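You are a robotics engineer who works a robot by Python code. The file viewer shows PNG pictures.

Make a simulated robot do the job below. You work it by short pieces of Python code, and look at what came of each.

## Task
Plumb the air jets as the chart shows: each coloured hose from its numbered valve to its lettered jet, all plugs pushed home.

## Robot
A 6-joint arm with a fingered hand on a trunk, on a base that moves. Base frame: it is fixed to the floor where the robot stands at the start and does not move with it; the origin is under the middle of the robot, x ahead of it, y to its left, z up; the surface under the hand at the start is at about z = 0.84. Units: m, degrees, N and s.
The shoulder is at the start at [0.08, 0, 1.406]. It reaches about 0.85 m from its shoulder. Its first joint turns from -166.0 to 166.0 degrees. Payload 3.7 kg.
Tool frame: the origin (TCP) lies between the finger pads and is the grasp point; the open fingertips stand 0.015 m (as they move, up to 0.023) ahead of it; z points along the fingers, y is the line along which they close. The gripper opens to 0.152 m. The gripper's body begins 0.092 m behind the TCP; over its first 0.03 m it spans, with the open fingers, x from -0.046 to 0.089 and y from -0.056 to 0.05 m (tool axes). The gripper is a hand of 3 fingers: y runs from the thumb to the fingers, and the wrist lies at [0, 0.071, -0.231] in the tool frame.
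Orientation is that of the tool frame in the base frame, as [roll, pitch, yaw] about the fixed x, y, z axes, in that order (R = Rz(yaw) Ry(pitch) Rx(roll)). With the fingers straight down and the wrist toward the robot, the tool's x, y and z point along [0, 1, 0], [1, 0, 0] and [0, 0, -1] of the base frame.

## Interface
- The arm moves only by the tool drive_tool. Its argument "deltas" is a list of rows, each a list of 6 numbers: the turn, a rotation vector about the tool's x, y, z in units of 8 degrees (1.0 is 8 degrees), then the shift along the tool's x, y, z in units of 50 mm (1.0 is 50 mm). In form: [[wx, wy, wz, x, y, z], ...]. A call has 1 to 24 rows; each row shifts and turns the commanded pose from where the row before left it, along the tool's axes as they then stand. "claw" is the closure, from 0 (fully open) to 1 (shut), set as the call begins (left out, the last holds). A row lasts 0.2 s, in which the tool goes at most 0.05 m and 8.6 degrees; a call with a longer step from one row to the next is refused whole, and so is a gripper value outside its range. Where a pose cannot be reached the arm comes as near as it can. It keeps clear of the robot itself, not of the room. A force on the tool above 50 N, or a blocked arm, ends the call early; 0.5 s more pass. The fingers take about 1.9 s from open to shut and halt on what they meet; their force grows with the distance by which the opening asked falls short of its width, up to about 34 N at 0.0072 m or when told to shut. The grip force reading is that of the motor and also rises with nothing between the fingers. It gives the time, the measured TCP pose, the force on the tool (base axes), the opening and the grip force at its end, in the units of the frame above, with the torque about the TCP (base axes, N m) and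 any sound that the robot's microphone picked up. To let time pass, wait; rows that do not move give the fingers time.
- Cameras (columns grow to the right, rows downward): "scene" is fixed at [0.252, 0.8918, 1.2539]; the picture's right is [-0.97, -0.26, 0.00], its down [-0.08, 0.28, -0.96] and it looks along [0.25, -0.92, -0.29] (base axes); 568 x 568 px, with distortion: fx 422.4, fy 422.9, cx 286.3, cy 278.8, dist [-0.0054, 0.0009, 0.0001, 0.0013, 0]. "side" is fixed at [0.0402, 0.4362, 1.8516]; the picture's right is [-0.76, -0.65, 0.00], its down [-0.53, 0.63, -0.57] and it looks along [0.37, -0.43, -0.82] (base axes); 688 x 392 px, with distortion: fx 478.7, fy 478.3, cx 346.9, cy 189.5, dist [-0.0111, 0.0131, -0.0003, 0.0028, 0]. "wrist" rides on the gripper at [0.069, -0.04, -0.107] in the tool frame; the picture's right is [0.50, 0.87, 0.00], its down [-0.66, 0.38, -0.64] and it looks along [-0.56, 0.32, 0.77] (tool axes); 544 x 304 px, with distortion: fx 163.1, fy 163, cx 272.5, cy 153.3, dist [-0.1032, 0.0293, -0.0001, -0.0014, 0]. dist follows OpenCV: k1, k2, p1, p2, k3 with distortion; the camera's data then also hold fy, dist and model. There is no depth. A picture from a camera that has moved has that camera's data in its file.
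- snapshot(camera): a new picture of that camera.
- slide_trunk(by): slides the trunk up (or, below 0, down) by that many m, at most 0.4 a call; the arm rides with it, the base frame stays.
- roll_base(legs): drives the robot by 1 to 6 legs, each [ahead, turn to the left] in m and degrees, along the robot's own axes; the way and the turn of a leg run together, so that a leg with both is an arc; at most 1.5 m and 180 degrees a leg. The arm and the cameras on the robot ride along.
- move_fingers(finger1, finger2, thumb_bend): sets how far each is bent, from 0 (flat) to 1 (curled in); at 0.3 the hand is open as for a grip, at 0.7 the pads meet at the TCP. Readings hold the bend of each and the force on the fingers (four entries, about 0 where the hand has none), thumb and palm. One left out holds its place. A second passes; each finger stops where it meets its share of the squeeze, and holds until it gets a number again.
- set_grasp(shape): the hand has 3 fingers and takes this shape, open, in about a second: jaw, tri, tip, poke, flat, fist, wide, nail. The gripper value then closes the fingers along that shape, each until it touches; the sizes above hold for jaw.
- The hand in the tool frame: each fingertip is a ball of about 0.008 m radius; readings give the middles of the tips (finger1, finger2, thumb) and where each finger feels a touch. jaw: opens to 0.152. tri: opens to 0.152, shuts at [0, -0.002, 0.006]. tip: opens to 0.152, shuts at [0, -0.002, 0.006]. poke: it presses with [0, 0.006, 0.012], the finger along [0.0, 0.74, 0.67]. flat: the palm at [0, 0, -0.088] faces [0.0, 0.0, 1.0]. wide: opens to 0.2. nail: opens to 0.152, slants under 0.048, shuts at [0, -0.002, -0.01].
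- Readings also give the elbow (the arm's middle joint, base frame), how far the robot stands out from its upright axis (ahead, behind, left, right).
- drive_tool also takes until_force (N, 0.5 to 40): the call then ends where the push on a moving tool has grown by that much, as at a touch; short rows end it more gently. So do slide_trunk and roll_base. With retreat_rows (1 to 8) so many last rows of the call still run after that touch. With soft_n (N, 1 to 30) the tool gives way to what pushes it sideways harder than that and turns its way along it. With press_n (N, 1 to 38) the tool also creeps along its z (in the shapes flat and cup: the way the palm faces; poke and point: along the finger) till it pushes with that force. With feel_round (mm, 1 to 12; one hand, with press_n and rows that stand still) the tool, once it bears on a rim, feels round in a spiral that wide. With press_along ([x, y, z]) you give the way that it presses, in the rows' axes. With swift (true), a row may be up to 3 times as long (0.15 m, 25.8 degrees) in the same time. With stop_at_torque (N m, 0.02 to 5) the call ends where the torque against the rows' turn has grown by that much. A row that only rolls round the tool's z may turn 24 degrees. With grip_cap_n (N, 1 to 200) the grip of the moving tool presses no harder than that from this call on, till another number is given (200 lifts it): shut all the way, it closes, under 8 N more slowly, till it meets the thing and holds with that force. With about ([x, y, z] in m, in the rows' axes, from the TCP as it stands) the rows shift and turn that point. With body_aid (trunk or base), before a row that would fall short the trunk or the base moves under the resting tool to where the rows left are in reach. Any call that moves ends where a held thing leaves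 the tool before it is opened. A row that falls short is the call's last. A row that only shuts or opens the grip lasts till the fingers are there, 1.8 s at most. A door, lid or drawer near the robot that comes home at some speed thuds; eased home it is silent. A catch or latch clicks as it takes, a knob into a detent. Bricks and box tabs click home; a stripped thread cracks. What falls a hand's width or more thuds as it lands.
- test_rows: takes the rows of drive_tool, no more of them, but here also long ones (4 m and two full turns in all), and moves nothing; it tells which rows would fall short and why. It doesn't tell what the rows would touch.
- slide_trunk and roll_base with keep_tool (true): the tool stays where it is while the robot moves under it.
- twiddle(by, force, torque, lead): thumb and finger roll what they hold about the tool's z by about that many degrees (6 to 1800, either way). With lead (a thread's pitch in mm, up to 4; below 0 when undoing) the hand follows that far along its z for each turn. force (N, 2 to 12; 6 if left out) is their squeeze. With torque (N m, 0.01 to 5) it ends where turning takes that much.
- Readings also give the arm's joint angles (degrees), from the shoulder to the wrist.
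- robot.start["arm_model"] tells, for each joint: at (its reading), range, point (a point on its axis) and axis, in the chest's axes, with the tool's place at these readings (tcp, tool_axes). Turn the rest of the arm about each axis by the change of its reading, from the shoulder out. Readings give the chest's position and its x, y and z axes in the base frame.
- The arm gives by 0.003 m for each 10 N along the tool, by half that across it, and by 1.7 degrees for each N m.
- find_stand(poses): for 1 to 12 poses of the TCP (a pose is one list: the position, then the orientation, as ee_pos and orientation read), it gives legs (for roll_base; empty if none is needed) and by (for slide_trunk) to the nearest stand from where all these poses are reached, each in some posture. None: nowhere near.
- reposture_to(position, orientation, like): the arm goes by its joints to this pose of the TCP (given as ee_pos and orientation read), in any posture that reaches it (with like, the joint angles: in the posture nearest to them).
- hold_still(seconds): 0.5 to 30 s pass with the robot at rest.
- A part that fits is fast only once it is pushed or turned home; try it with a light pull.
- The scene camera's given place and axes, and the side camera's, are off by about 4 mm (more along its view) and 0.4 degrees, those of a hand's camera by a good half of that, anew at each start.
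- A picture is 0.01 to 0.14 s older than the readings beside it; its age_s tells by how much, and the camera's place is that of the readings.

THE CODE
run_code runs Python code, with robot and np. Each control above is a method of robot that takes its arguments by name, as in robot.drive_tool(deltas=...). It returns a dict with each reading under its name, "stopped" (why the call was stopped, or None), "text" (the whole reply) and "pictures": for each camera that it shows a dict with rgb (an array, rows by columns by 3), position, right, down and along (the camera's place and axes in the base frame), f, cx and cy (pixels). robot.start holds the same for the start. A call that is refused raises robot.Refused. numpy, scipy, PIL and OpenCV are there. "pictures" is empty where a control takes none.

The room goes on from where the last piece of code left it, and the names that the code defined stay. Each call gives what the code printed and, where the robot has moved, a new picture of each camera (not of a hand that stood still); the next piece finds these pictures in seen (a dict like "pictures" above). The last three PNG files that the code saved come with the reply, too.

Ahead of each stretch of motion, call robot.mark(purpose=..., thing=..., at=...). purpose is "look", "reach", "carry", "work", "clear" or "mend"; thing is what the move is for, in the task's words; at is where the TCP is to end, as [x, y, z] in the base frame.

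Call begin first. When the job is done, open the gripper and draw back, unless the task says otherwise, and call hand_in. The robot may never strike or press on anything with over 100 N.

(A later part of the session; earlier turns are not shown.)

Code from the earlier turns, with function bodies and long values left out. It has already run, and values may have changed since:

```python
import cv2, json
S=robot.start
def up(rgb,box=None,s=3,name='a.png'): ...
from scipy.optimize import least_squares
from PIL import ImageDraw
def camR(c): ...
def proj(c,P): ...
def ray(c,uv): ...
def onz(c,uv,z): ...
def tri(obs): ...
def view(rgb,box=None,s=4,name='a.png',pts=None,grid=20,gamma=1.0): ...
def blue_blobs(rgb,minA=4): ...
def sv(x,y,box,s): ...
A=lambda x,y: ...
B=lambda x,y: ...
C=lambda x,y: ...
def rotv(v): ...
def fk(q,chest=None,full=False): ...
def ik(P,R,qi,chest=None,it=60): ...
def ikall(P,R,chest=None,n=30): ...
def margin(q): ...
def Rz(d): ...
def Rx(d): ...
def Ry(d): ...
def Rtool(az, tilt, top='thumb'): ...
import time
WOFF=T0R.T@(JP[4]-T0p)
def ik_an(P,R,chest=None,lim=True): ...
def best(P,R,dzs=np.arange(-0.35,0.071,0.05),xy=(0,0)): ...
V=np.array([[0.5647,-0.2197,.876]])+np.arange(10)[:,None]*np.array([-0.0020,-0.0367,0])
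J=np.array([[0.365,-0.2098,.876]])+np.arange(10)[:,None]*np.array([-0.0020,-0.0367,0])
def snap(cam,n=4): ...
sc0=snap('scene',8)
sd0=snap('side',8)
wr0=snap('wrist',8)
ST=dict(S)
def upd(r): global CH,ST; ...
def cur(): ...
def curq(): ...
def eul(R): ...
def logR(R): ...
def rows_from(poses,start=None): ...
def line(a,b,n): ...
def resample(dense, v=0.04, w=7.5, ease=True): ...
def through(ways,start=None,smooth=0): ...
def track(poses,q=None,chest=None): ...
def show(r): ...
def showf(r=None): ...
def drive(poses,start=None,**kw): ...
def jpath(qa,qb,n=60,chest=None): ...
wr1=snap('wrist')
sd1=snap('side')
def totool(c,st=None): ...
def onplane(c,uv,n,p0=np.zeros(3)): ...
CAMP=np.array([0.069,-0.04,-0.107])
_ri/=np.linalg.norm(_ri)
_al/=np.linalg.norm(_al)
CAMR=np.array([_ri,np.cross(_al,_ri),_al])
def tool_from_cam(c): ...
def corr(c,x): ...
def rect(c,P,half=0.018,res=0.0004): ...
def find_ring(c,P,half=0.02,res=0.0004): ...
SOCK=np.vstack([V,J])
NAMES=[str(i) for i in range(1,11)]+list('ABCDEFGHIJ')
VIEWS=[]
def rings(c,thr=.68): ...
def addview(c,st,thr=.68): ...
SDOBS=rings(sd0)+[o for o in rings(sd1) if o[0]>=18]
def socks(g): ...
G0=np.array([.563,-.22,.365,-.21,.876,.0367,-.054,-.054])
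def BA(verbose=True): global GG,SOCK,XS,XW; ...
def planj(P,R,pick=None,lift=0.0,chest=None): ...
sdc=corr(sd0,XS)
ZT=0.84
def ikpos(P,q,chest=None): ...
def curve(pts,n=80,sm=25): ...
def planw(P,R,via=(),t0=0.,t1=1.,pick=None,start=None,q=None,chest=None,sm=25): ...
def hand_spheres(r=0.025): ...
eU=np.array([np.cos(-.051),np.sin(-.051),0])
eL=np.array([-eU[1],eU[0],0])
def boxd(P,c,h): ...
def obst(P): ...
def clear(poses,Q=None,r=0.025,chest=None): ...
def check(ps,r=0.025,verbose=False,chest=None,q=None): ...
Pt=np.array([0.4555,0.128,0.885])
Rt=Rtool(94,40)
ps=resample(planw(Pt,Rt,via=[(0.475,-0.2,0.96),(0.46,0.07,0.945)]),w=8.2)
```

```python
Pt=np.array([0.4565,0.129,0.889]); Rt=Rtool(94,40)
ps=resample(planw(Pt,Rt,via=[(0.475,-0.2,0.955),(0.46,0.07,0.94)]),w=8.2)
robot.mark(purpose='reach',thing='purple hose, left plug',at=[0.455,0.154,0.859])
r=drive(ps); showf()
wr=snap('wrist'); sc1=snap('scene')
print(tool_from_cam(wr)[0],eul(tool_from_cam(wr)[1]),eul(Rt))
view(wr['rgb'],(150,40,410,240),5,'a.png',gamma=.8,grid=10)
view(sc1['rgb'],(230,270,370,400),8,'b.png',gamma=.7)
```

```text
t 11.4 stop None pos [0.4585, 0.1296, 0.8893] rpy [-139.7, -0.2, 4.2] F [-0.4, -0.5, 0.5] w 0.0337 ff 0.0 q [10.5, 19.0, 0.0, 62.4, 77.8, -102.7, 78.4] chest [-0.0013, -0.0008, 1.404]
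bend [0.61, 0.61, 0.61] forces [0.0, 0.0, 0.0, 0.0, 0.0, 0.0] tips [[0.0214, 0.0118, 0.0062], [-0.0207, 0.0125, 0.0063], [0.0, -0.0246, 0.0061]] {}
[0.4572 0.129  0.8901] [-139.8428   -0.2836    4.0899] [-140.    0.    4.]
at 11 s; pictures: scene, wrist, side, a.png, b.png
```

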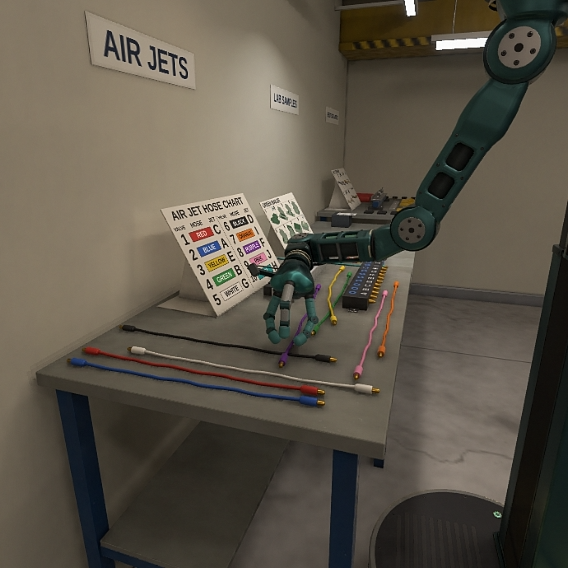

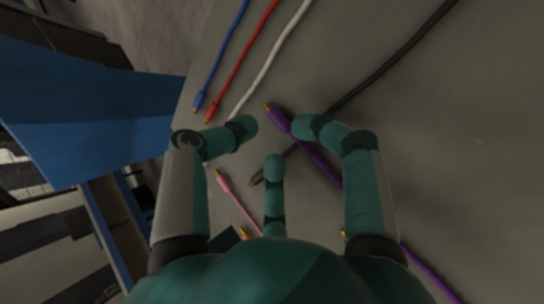

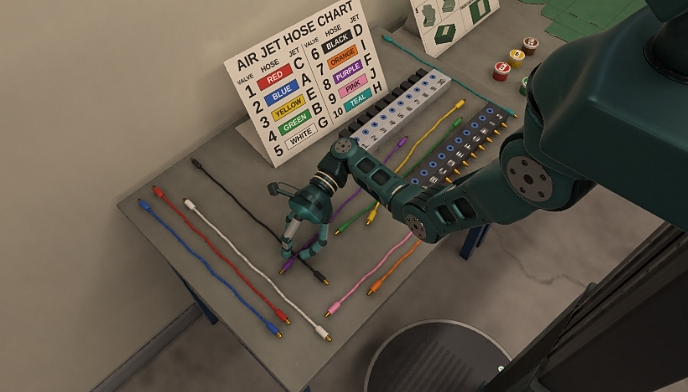

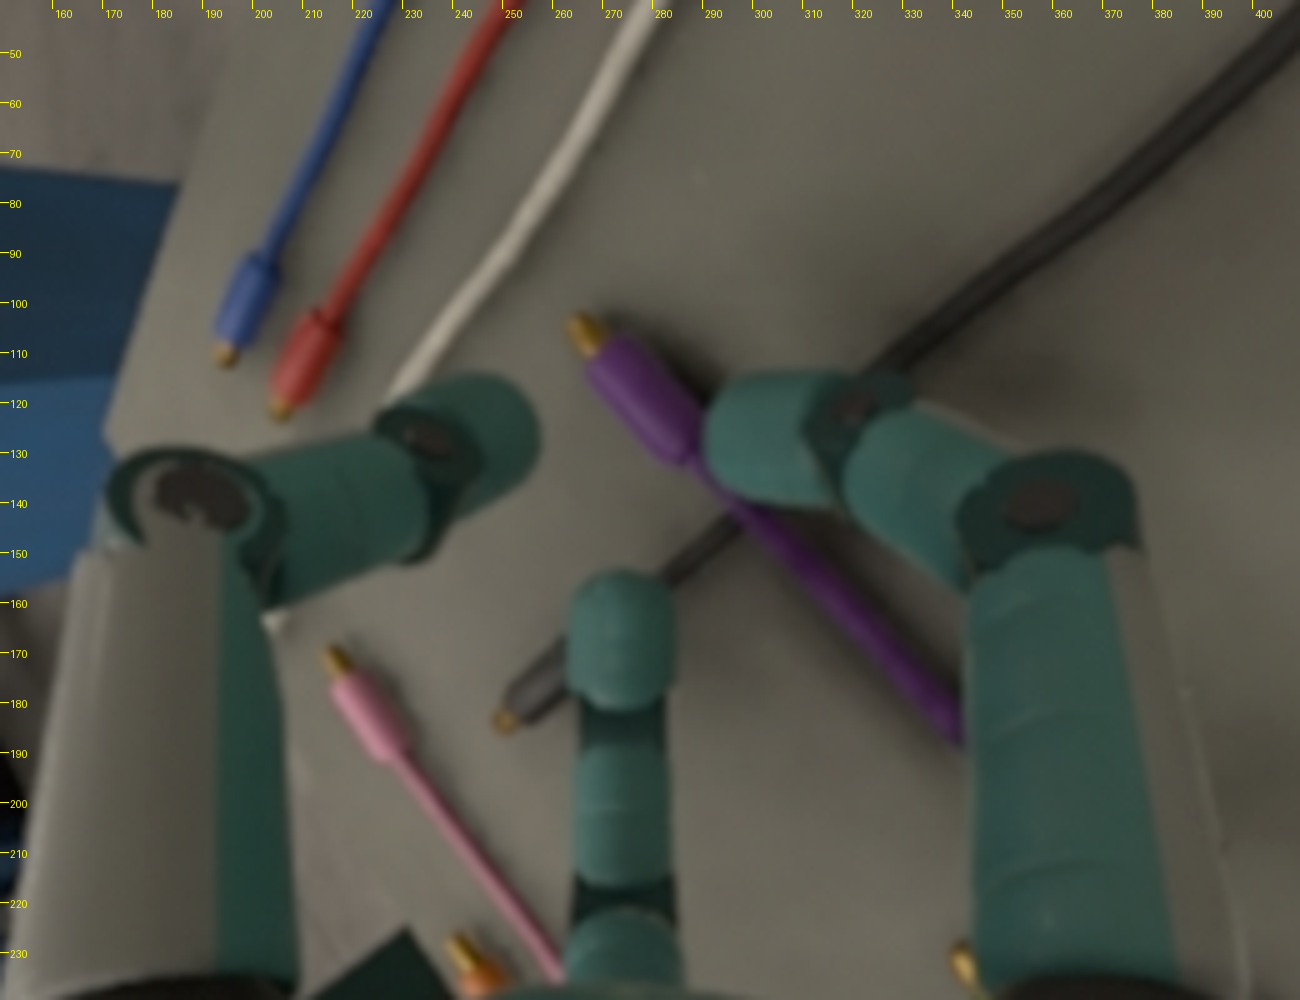

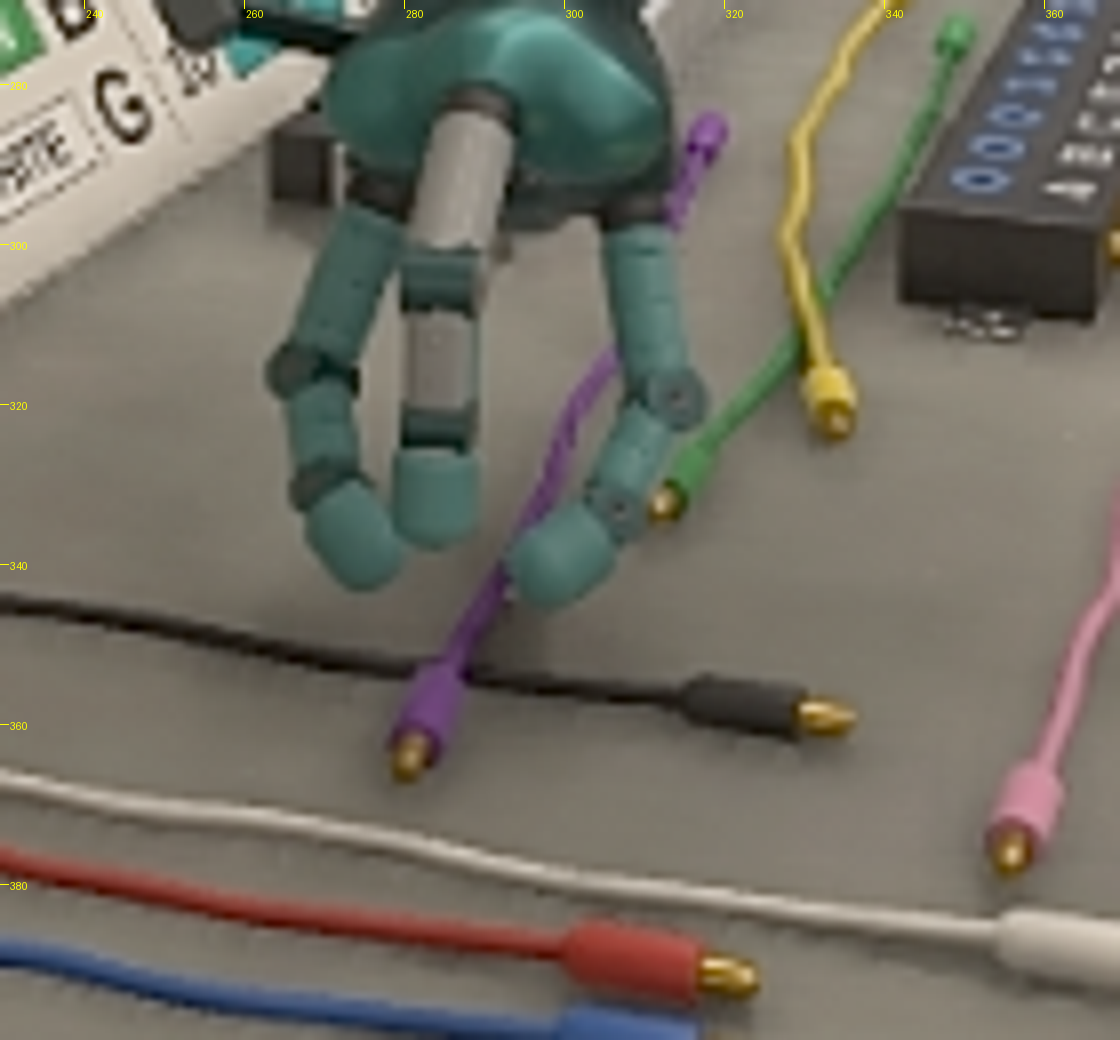

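```python
from scipy.optimize import minimize
from scipy.ndimage import map_coordinates, gaussian_filter
PL=dict(r=0.0078,L=0.030,rp=0.004,Lp=0.014,ch=0.004)
def basis(a):
    u=np.cross(a,[0.3,0.5,0.81]); u/=np.linalg.norm(u); return u,np.cross(a,u)
_ang=np.linspace(0,2*np.pi,28,endpoint=False)
def circ(C_,u,v,r): return C_+r*(np.cos(_ang)[:,None]*u+np.sin(_ang)[:,None]*v)
def hull_samples(uv,n):
    h=cv2.convexHull(uv.astype(np.float32))[:,0,:].astype(float); h=np.vstack([h,h[:1]]); d=np.diff(h,axis=0); l=np.hypot(*d.T); s=np.r_[0,np.cumsum(l)]
    t=(np.arange(n)+.5)/n*s[-1]; i=np.searchsorted(s,t)-1; pts=h[i]+d[i]*((t-s[i])/l[i])[:,None]; nr=np.c_[d[i,1],-d[i,0]]/l[i][:,None]
    return pts,nr,h
def inside(h,pts,tol=0.):
    d=np.diff(h,axis=0); l=np.hypot(*d.T)+1e-9; cr=(d[:,0]*(pts[:,None,1]-h[:-1,1])-d[:,1]*(pts[:,None,0]-h[:-1,0]))/l
    sg=np.sign(np.sum(h[:-1,0]*h[1:,1]-h[1:,0]*h[:-1,1])); return (cr*sg>tol).all(1)
def outline(c,F,a,pl=None,n=90):
    pl=pl or PL; u,v=basis(a); r=pl['r']; rp=pl['rp']
    body=np.vstack([circ(F,u,v,r),circ(F-a*(pl['L']-pl['ch']),u,v,r),circ(F-a*(pl['L']-pl['ch']*.35),u,v,r*.85),circ(F-a*pl['L'],u,v,r*.55)])
    T=F+a*pl['Lp']
    pin=np.vstack([circ(F,u,v,rp)]+[circ(T-a*rp*(1-np.sin(t)),u,v,rp*np.cos(t)) for t in (0,.5,1.,1.4)])
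    pb,nb,hb=hull_samples(proj(c,body),n); pp,np_,hp=hull_samples(proj(c,pin),n//2)
    front=(c['position']-F)@a>0
    kp=np.ones(len(pp),bool) if front else ~inside(hb,pp,-.3)
    kb=~inside(hp,pb) if front else np.ones(len(pb),bool)
    hs=proj(c,F-a*pl['L']); kb&=np.hypot(*(pb-hs).T)>0.0035*c['f']/np.linalg.norm(F-c['position'])
    return np.vstack([pb[kb],pp[kp]]),np.vstack([nb[kb],np_[kp]]),np.r_[np.zeros(kb.sum()),np.ones(kp.sum())]
def grads(c,s=.6):
    f=np.sqrt(c['rgb'].astype(float)/255); Y=f.mean(2); ch=[.6*Y,(f[...,0]-f[...,1]),(f[...,2]-.5*(f[...,0]+f[...,1]))]
    return np.array([gaussian_filter(x,s,order=(0,1)) for x in ch]),np.array([gaussian_filter(x,s,order=(1,0)) for x in ch])
def finger_mask(tips,F=None):
    # picture of the finger links in the wrist camera; only those in front of the plug
    m=np.zeros((304*2,544*2),np.uint8); c=corr(WT,XW)
    for k,t in enumerate(np.array(tips)):
        r=np.hypot(t[0],t[1]); u=np.array([t[0],t[1],0])/r; z=np.array([0,0,1.])
        ch=[(t,.009),(u*(r+.0145)+z*(t[2]-.01),.0105),(u*(.054+(r-.025)*.35)-z*.037,.011),(u*.04-z*.084,.012)]
        if k==1: continue
        for (p1,r1),(p2,r2) in zip(ch[:-1],ch[1:]):
            for s in np.linspace(0,1,12):
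                p=p1+(p2-p1)*s; uv=proj(c,p)[0]; cv2.circle(m,(int(uv[0]*2+.5),int(uv[1]*2+.5)),int(2*(r1+(r2-r1)*s)*163/((p-c['position'])@c['along'])+3),1,-1)
    return m[::2,::2].astype(float)
WT={k:wr[k] for k in('f','fy','cx','cy','dist')}; WT.update(position=CAMP,right=CAMR[0],down=CAMR[1],along=CAMR[2])
def escore(c,G,F,a,mask=None,pl=None):
    p,n,k=outline(c,F,a,pl); co=[p[:,1],p[:,0]]
    e=np.sqrt(sum((map_coordinates(G[0][j],co,order=1)*n[:,0]+map_coordinates(G[1][j],co,order=1)*n[:,1])**2 for j in range(3)))
    e=np.tanh(e/.07); w=np.ones(len(e)) if mask is None else 1-map_coordinates(mask,co,order=1)
    return ((e*w).sum()+.3*(1-w).sum())/len(e)
def adir(az,pitch=0): az,pitch=np.radians([az,pitch]); return np.array([np.cos(az)*np.cos(pitch),np.sin(az)*np.cos(pitch),np.sin(pitch)])
def fit_lying(c,F0,az0,mask=None,rng_=0.005,da=10,z=None,pitch=0):
    z=ZT+PL['r'] if z is None else z
    def un(x):
        a=adir(x[2],pitch); return np.array([x[0]/1000,x[1]/1000,z])+a*.012,a
    M0=(np.array(F0)-adir(az0)*.012)*1000; G=grads(c,1.1); g=np.linspace(-rng_,rng_,int(2*rng_/.002)+1)*1000
    cand=sorted([(-escore(c,G,*un(x),mask),x) for x in [(M0[0]+i,M0[1]+j,az0+k) for i in g for j in g for k in np.linspace(-da,da,int(2*da/10)+1)]])[:4]
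    G=grads(c,.6); rs=[minimize(lambda x:-escore(c,G,*un(x),mask),x,method='Nelder-Mead',options=dict(xatol=.05,fatol=1e-4,initial_simplex=np.array(x)+np.vstack([np.zeros(3),np.diag([1,1,4])]))) for _,x in cand]
    o=min(rs,key=lambda o:o.fun); F,a=un(o.x); return F,o.x[2],-o.fun
def overlay(c,F,a,name='a.png',half=45,s=9,extra=None,gamma=.7):
    u=proj(c,F-a*.008)[0]; box=(int(u[0]-half),int(u[1]-half),int(u[0]+half),int(u[1]+half))
    im=view(c['rgb'],box,s,None,pts=extra,grid=10,gamma=gamma); d=ImageDraw.Draw(im)
    for p in outline(c,F,a)[0]:
        X=(p[0]+.5-box[0])*s;Y=(p[1]+.5-box[1])*s; d.ellipse([X-1,Y-1,X+1,Y+1],fill=(0,255,255))
    if name: im.save(name)
    return im
wc=corr(wr,XW); mk=finger_mask(ST['fingertips'])
t=time.time(); F,az,s=fit_lying(wc,(0.4535,0.172,0.848),94,mk); print(F,az,s,time.time()-t)
overlay(wc,F,adir(az),'a.png',half=30,s=14)
F2,az2,s=fit_lying(sdc,F,az); print(F2,az2,s)
overlay(sdc,F2,adir(az2),'b.png',half=15,s=20)
print(tri([(wc,proj(wc,F)[0]),(sdc,proj(sdc,F2)[0])]))
```

```text
[0.4563 0.1675 0.8478] 92.88370530886101 0.5067485359888217 0.3918273448944092
[0.4538 0.172  0.8478] 94.1450293461262 0.754660102085183
(array([0.4549, 0.1702, 0.8436]), [array([-0.2, -0.9]), array([ 0.4, -0.1])])
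at 11 s; pictures: a.png, b.png
```

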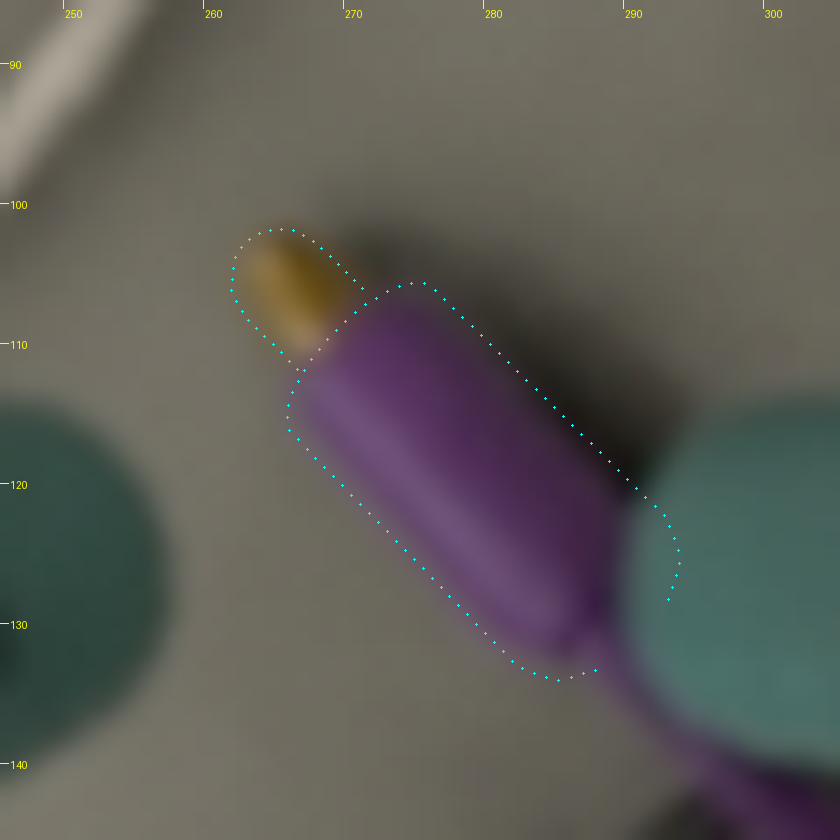

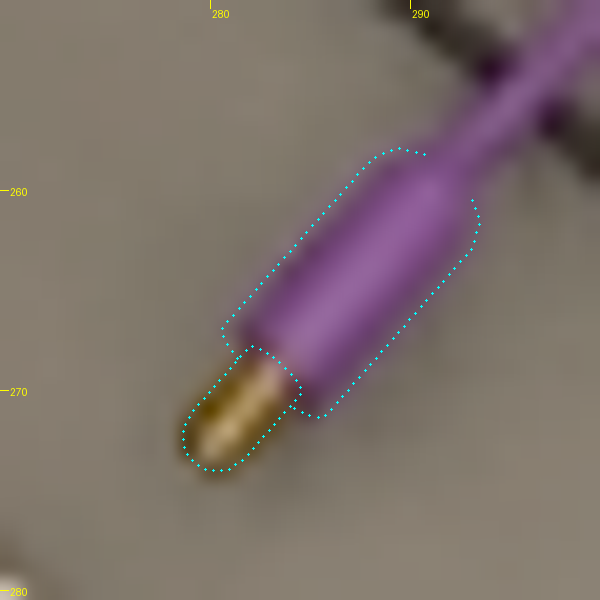

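```python
PL['r']=0.0074
PINCH={'thumb':np.array([0,0.0093,0.006])}
PINCH['f1']=np.array([-.866*.0093,-.5*.0093,0.006])
def grasp_pose(F,az,tilt=40,top='thumb',dp=0.021):
    R=Rtool(az,tilt,top); return np.array(F)-adir(az)*dp-R@PINCH[top],R
F=np.array([0.4549,0.1702,0.8445]); az=93.3
Pg,Rg=grasp_pose(F,az); print(Pg)
def est():
    # tool pose: mean of the arm's reading and the hand camera's
    return cur()
p0=(np.array(ST['ee_pos'])+tool_from_cam(wr)[0]+Pt)/3
st=(p0,cur()[1])
ps=resample(through([(Pg+[0,0,0.011],Rg)],start=st),v=0.015)
r=drive(ps,start=st)
ps=line((Pg+[0,0,0.011],Rg),(Pg+[0,0,-0.005],Rg),8)
r=drive(ps,start=(Pg+[0,0,0.011],Rg),until_force=2.0); print(r['text'])
wr=snap('wrist'); sc1=snap('scene')
print(tool_from_cam(wr)[0])
view(wr['rgb'],(210,80,350,200),8,'a.png',gamma=.7,grid=10)
view(sc1['rgb'],(245,310,335,385),12,'b.png',gamma=.7)
```

```text
[0.4559 0.1525 0.8551]
t 12.5 stop None pos [0.4563, 0.1521, 0.8654] rpy [-140.3, -0.3, 3.2] F [-0.1, 0.0, -0.6] w 0.0337 ff 0.0 q [7.2, 18.8, 0.0, 57.5, 77.5, -97.5, 74.4] chest [-0.0018, -0.0006, 1.404]
t 13.8 stop stopped in row 4: the force on the tool changed by as much as was asked; the commanded pose now lies on the row's line, as far along as the tool got pos [0.4563, 0.1527, 0.8624] rpy [-140.2, -0.4, 3.1] F [0.8, 0.4, 0.7] w 0.0337 ff 0.0 q [7.2, 19.1, 0.0, 56.2, 77.4, -97.3, 73.3] chest [-0.0018, -0.0007, 1.404]
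time_s: 13.8
ee_pos: [0.4563, 0.1527, 0.8624]
orientation: [-140.2, -0.4, 3.1]
force: [0.8, 0.4, 0.7]
wrist_torque: [0.01, 0.03, -0.05]
grip_width: 0.0337
finger_force: 0.0
shape: jaw
bend: [0.61, 0.62, 0.61]
finger forces: [0.1, 0.2, 0.1, 0.0, 0.1, 0.0]
fingertips: [[0.0214, 0.0118, 0.0062], [-0.0207, 0.0125, 0.0063], [0.0, -0.0246, 0.0061]]
joint angles: [7.2, 19.1, 0.0, 56.2, 77.4, -97.3, 73.3]
elbow: [0.2232, -0.0197, 1.0921]
joints allow a turn about the tool's z of: [80.0, -40.0]
trunk travel left (down, up): [-0.766, 0.074]
robot x, y, heading: [0.0006, -0.0011, -0.0]
stands out: [0.553, 0.268, 0.304, 0.304]
chest position: [-0.0018, -0.0007, 1.404]
chest axes: [[1.0, 0.0, 0.0], [0.0, 1.0, 0.0001], [0.0, -0.0001, 1.0]]
stopped in row 4: the force on the tool changed by as much as was asked; the commanded pose now lies on the row's line, as far along as the tool got
[0.4561 0.1524 0.8629]
at 14 s; pictures: scene, wrist, side, a.png, b.png
```

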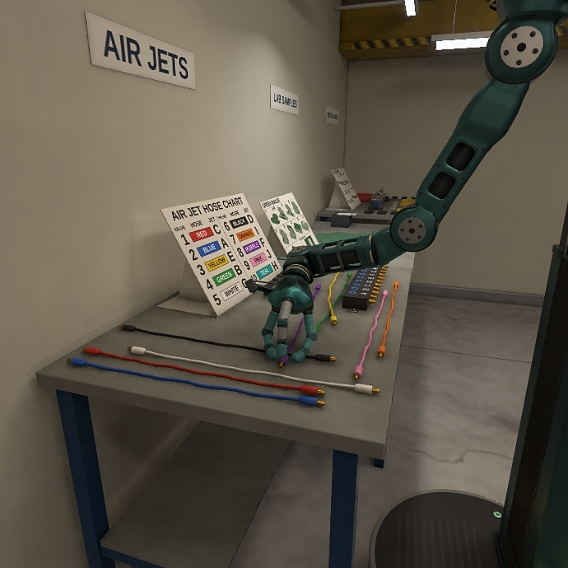

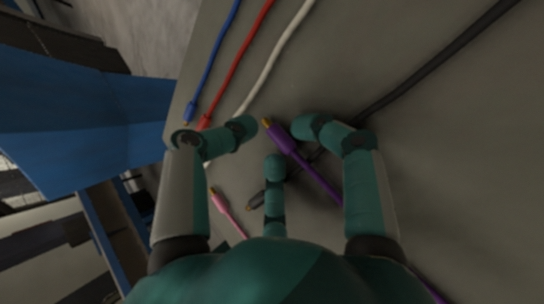

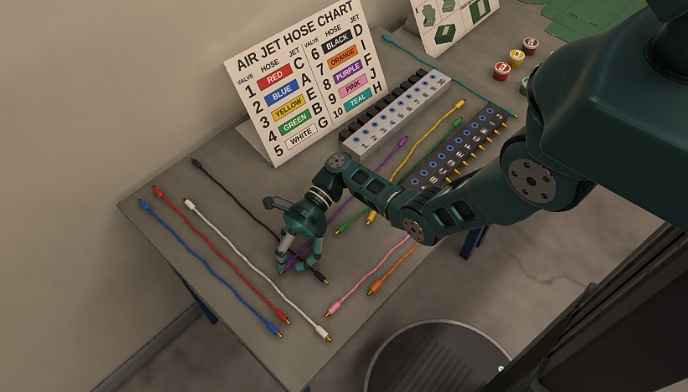

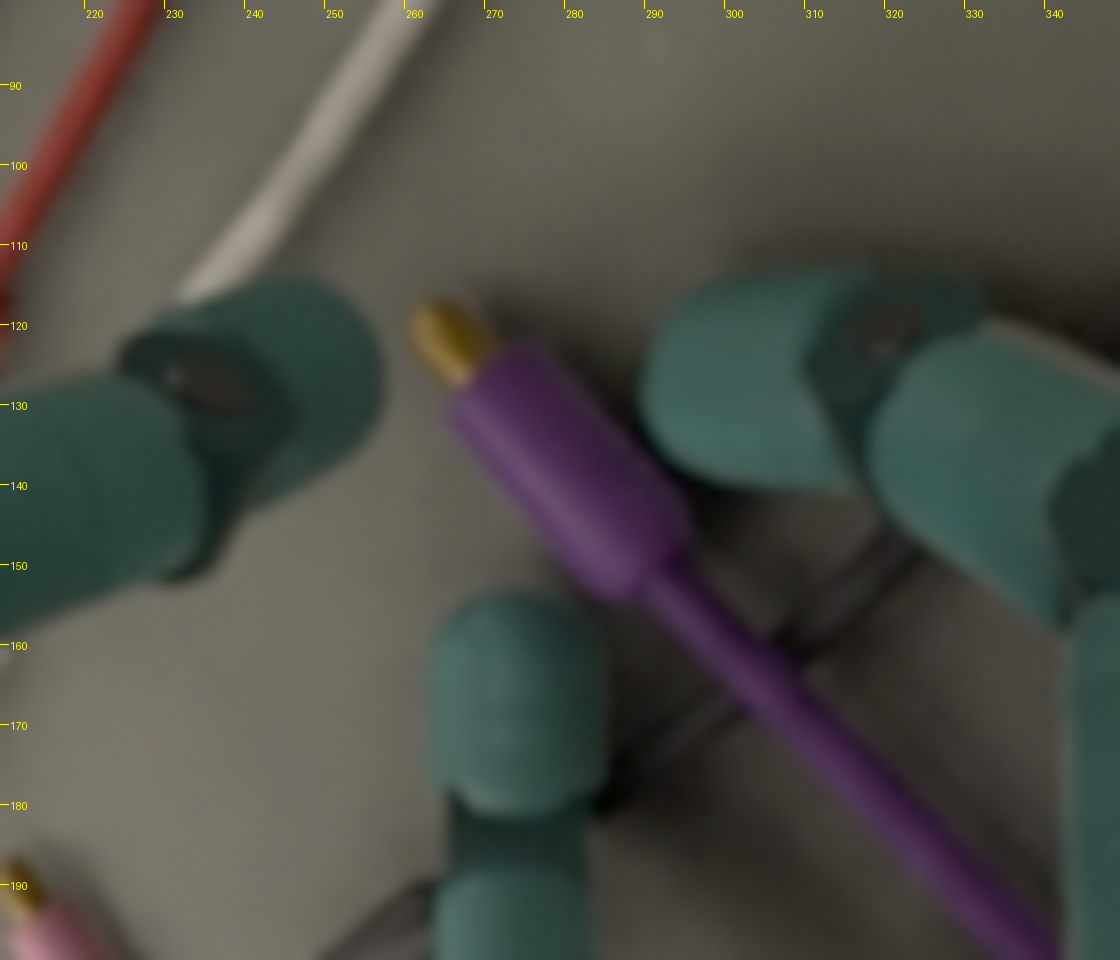

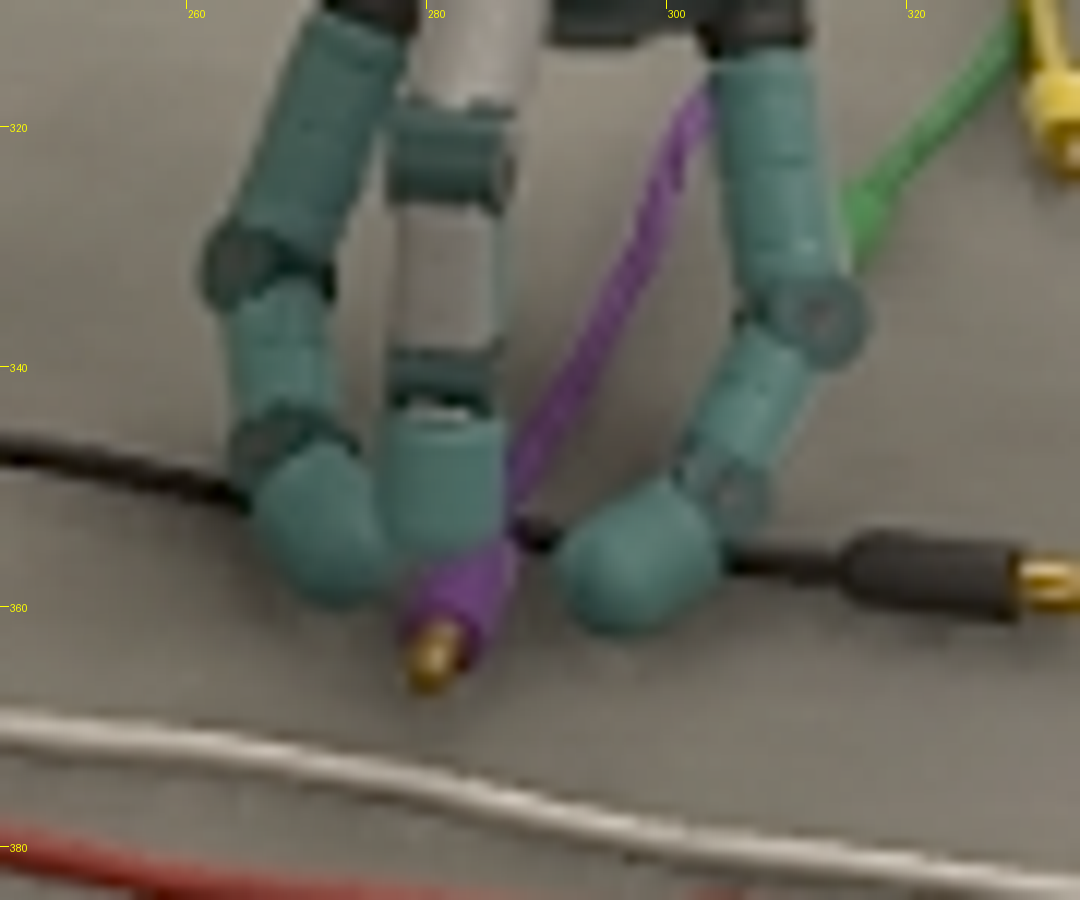

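```python
wc2=corr(wr,XW); Gs=[(wc,grads(wc),mk),(wc2,grads(wc2),mk),(sdc,grads(sdc),None)]
def f(x,pl=None):
    a=adir(x[3],x[4]); return -sum(escore(c,G,x[:3]/1000,a,m,pl) for c,G,m in Gs)
x0=np.array([454.9,170.2,844.5,93.3,0])
o=minimize(f,x0,method='Nelder-Mead',options=dict(xatol=.02,fatol=1e-5,initial_simplex=x0+np.vstack([np.zeros(5),np.diag([1,1,2,3,3])]))); print(o.x,o.fun)
# the size, from the near view alone
def f2(x): return -escore(wc2,Gs[1][1],np.r_[x[:2],zz]/1000,adir(x[2],x[6]),mk,dict(r=x[3]/1000,L=x[4]/1000,rp=.004,Lp=x[5]/1000,ch=.003))
for zz in (843,845,847,849):
    x0=np.array([455.,170,93,7.4,30,14,0]); x0[:2]=onz(wc2,proj(wc2,o.x[:3]/1000)[0],zz/1000)[:2]*1000
    o2=minimize(f2,x0,method='Nelder-Mead',options=dict(xatol=.02,fatol=1e-5,maxfev=2000,initial_simplex=x0+np.vstack([np.zeros(7),np.diag([1,1,3,.5,1,1,3])]))); print(zz,o2.x,o2.fun)
F=o.x[:3]/1000; a=adir(o.x[3],o.x[4])
p,R=tool_from_cam(wr); print('F in tool',R.T@(F-p),'a',R.T@a,'tips',np.array(ST['fingertips'])@R.T+p)
overlay(wc2,F,a,'a.png',half=32,s=14,extra=proj(corr(WT,XW),ST['fingertips']))
```

```text
[454.9933 169.6599 843.8645  93.278   -5.3449] -1.8480975713490189
843 [454.7354 170.7277  90.9623   7.3254  29.8718  12.2469  -1.5442] -0.5672912228124344
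845 [455.7678 169.5998  92.5899   7.1167  29.4741  13.0408  -3.9654] -0.566966047443846
847 [456.9132 168.9512  91.4426   7.0453  28.9556  12.3825  -1.8692] -0.566461974937471
849 [458.0724 168.0948  91.6426   6.9069  28.4805  12.2706  -2.1778] -0.5651531771490254
F in tool [-0.0001 -0.0011  0.0257] a [-0.0006 -0.7053  0.709 ] tips [[0.4778 0.1485 0.8506]
 [0.4358 0.1457 0.85  ]
 [0.4547 0.1752 0.874 ]]
at 14 s; pictures: a.png
```

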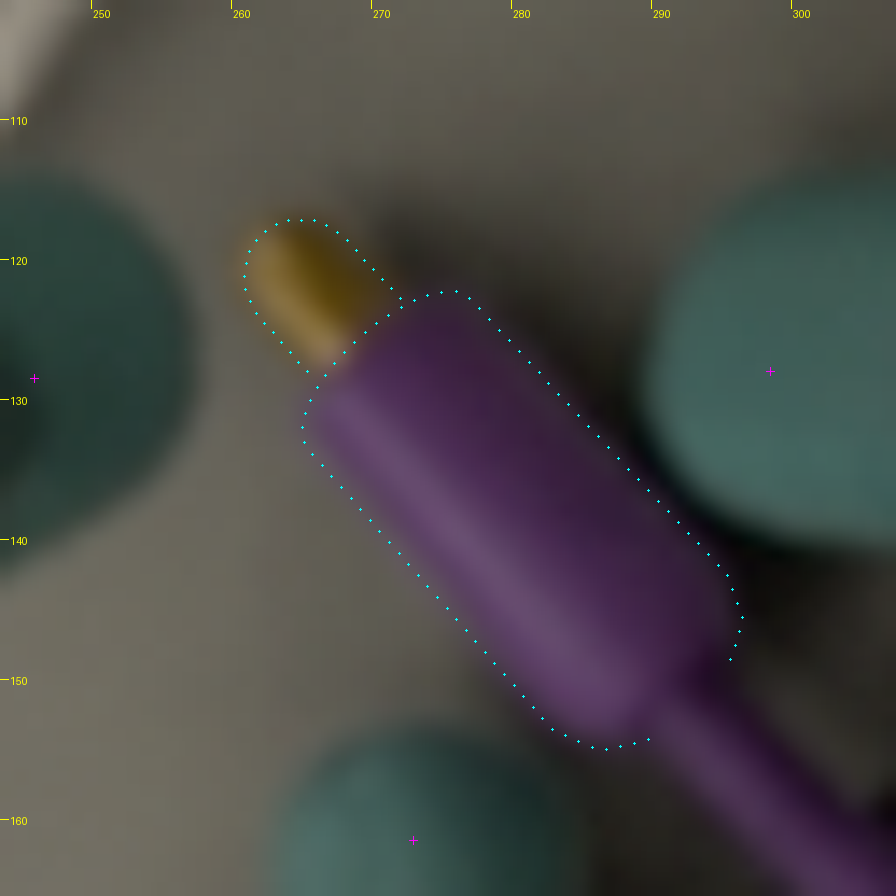

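```python
p,R=cur()
ps=line((p,R),(p+[0,0.0005,-0.006],R),6)
r=drive(ps,until_force=4.0); showf()
```

```text
t 15.0 stop stopped in row 4: the force on the tool changed by as much as was asked; the commanded pose now lies on the row's line, as far along as the tool got pos [0.4561, 0.1518, 0.8629] rpy [-140.2, -0.4, 3.1] F [0.1, -0.2, 2.9] w 0.0332 ff 0.0 q [7.2, 19.4, 0.0, 55.9, 77.4, -97.3, 73.3] chest [-0.0022, -0.0008, 1.4039]
bend [0.61, 0.61, 0.61] forces [0.0, 1.4, 0.0, 0.0, 0.0, 0.1] tips [[0.0214, 0.0118, 0.0062], [-0.0207, 0.0125, 0.0063], [0.0, -0.0246, 0.0061]] {'touch': [None, [-0.0172, 0.0157, 0.016], None]}
at 15 s; pictures: scene, wrist, side
```

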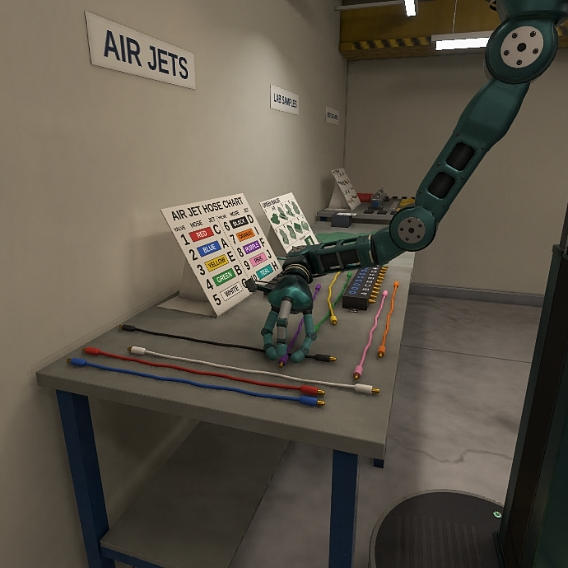

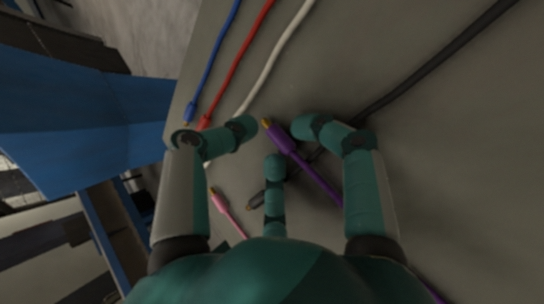

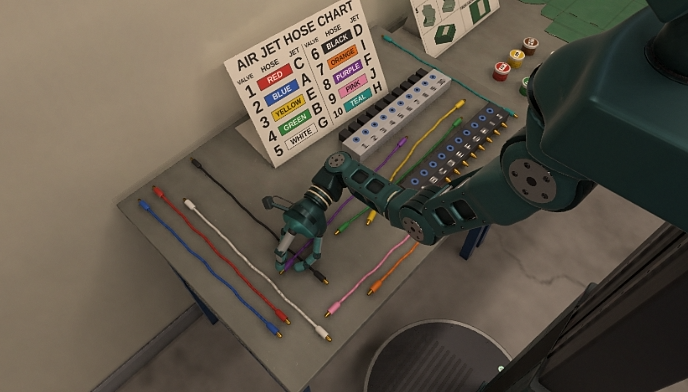

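```python
r=upd(robot.drive_tool(deltas=[[0]*6]*2,claw=1.0,grip_cap_n=12)); show(r); showf()
wr=snap('wrist'); sc1=snap('scene')
view(wr['rgb'],(210,80,350,200),8,'a.png',gamma=.7,grid=10,pts=proj(corr(WT,XW),ST['fingertips']))
view(sc1['rgb'],(245,310,335,385),12,'b.png',gamma=.7)
```

```text
t 17.1 stop None pos [0.4571, 0.1525, 0.8635] rpy [-140.2, -0.4, 3.1] F [0.5, 0.6, 1.0] w 0.0049 ff 8.9 q [7.3, 19.2, 0.0, 56.0, 77.4, -97.3, 73.2] chest [-0.002, -0.0007, 1.404]
bend [0.68, 0.69, 0.71] forces [6.1, 6.9, 0.0, 0.0, 0.0, 0.0] tips [[0.0103, 0.0065, 0.005], [-0.0104, 0.0059, 0.0061], [0.0004, -0.0028, 0.0037]] {'touch': [[0.006, 0.0082, 0.01], [-0.0055, 0.0057, 0.0088], None]}
at 17 s; pictures: scene, wrist, side, a.png, b.png
```

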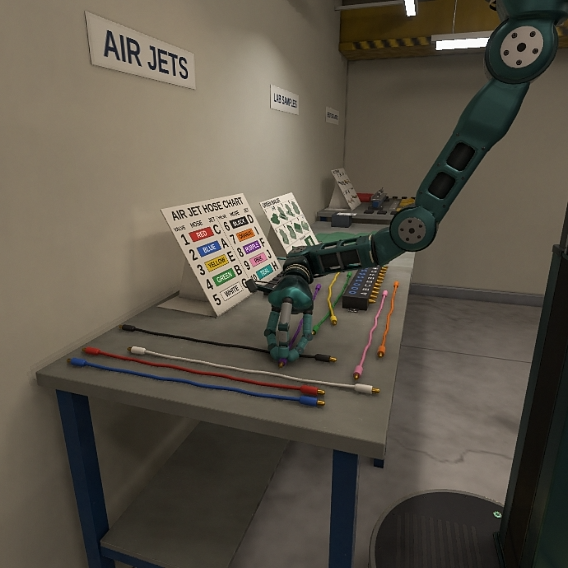

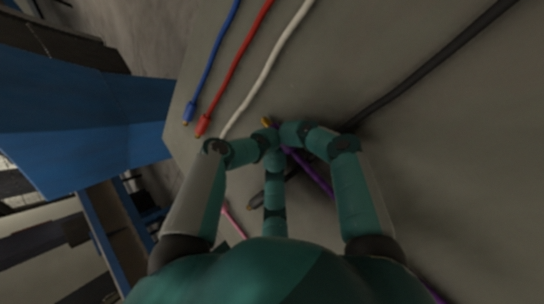

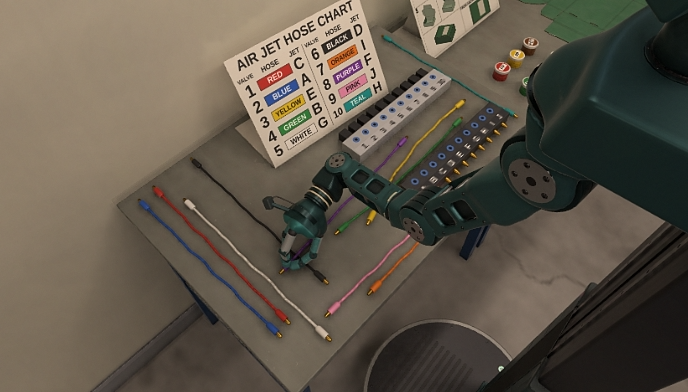

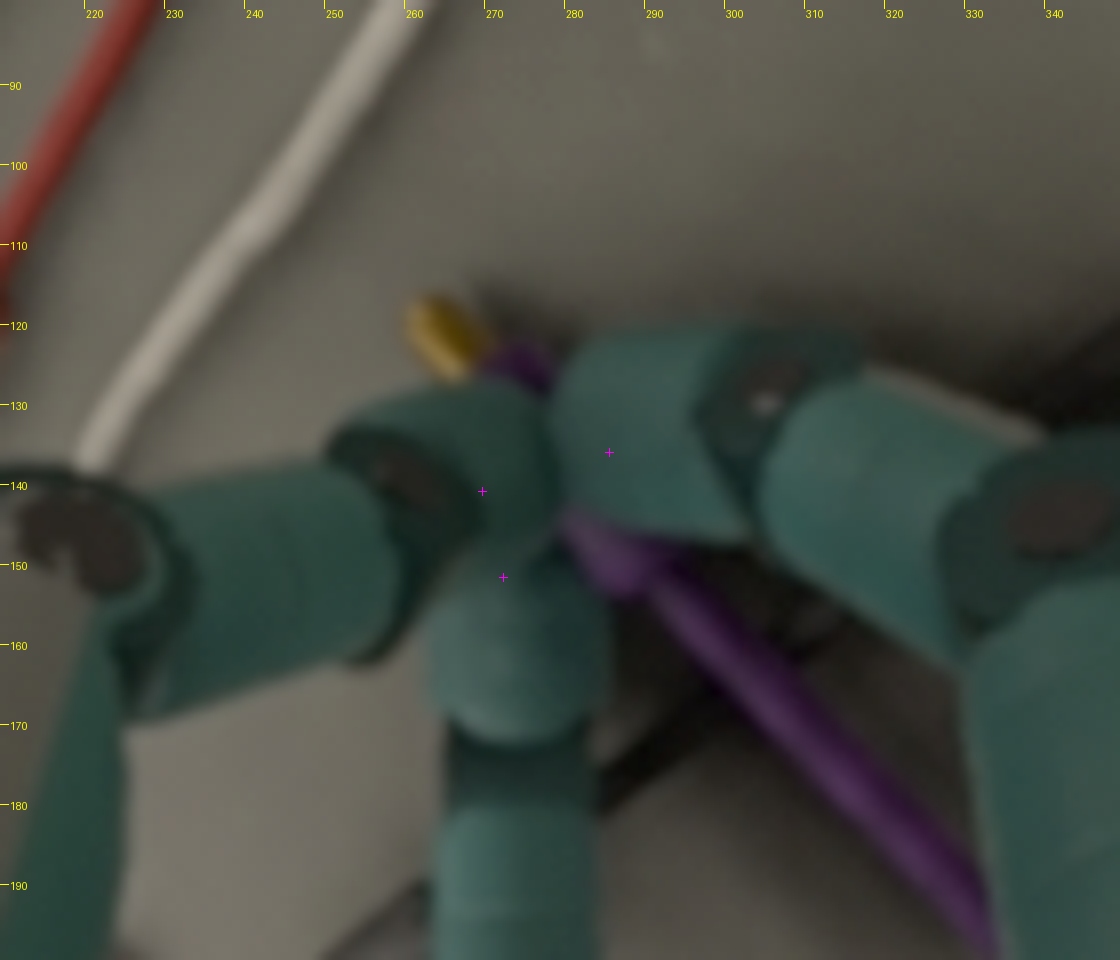

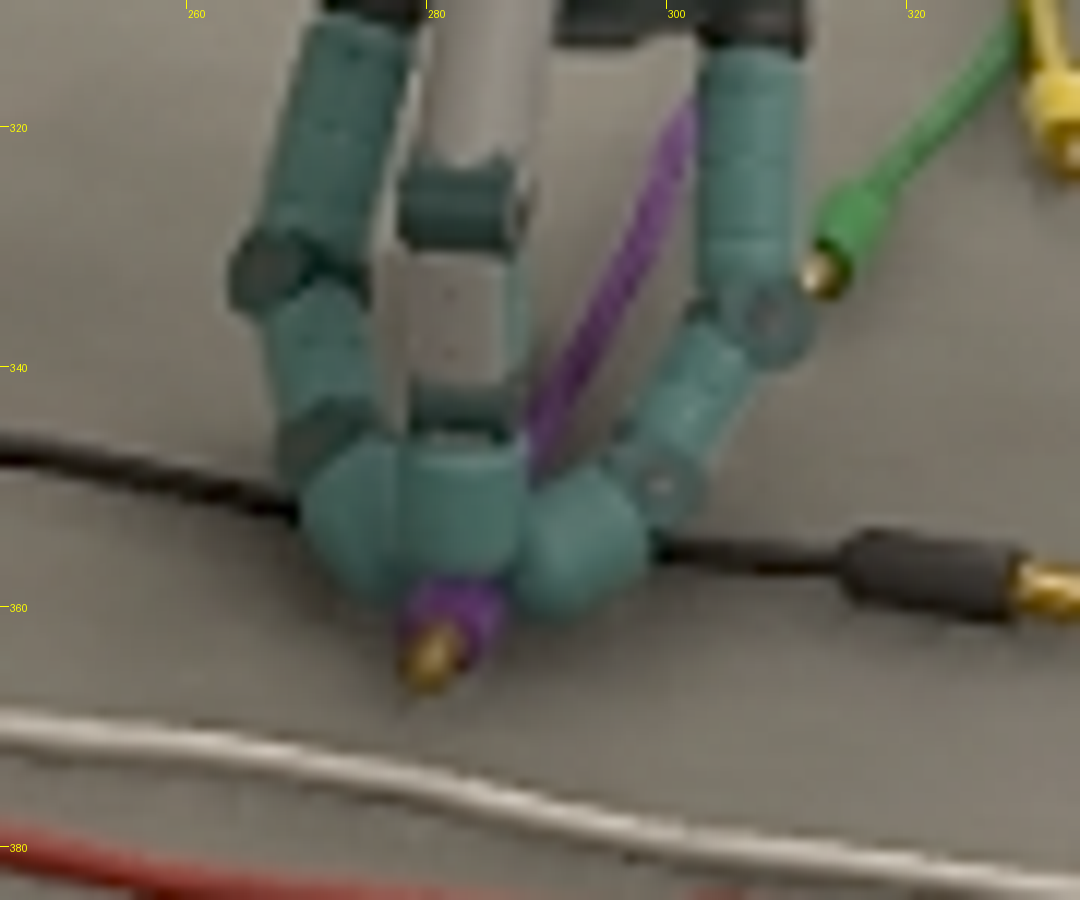

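```python
ZT=0.840; PL['r']=0.007
robot.mark(purpose='mend',thing='purple hose, left plug: grip lower',at=[0.4565,0.1495,0.860])
p,R=cur(); p=np.array([0.4565,0.1524,0.863])
r=drive([(p,R),(p+[0,-0.0028,0.0],R)],start=(p,R),claw=0.85); showf()
p=p+[0,-0.0028,0]
r=drive(line((p,R),(p+[0,0,-0.006],R),6),start=(p,R),until_force=6.0); showf()
wrA=snap('wrist')
view(wrA['rgb'],(210,80,350,200),8,'a.png',gamma=.7,grid=10,pts=proj(corr(WT,XW),ST['fingertips']))
```

```text
t 19.1 stop None pos [0.4561, 0.1508, 0.8624] rpy [-140.2, -0.4, 3.2] F [0.8, 0.5, -0.2] w 0.0233 ff 0.1 q [7.6, 19.4, 0.0, 55.7, 77.3, -97.6, 73.0] chest [-0.0017, -0.0007, 1.404]
bend [0.63, 0.64, 0.64] forces [0.0, 0.0, 0.0, 0.1, 0.1, 0.0] tips [[0.0176, 0.0091, 0.0061], [-0.0176, 0.0101, 0.0062], [0.0003, -0.0191, 0.0062]] {}
t 20.9 stop stopped in row 6: the force on the tool changed by as much as was asked; the commanded pose now lies on the row's line, as far along as the tool got pos [0.4564, 0.1499, 0.8606] rpy [-140.1, -0.1, 3.2] F [1.7, 0.4, 1.0] w 0.0224 ff 0.1 q [7.7, 19.7, 0.0, 54.8, 77.3, -97.6, 72.5] chest [-0.002, -0.0007, 1.4039]
bend [0.64, 0.64, 0.64] forces [0.7, 0.1, 0.1, 0.1, 0.0, 0.0] tips [[0.0169, 0.0098, 0.0063], [-0.0168, 0.0084, 0.0062], [0.0003, -0.0191, 0.0062]] {'touch': [[0.0129, 0.013, 0.0169], None, None]}
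at 21 s; pictures: scene, wrist, side, a.png
```

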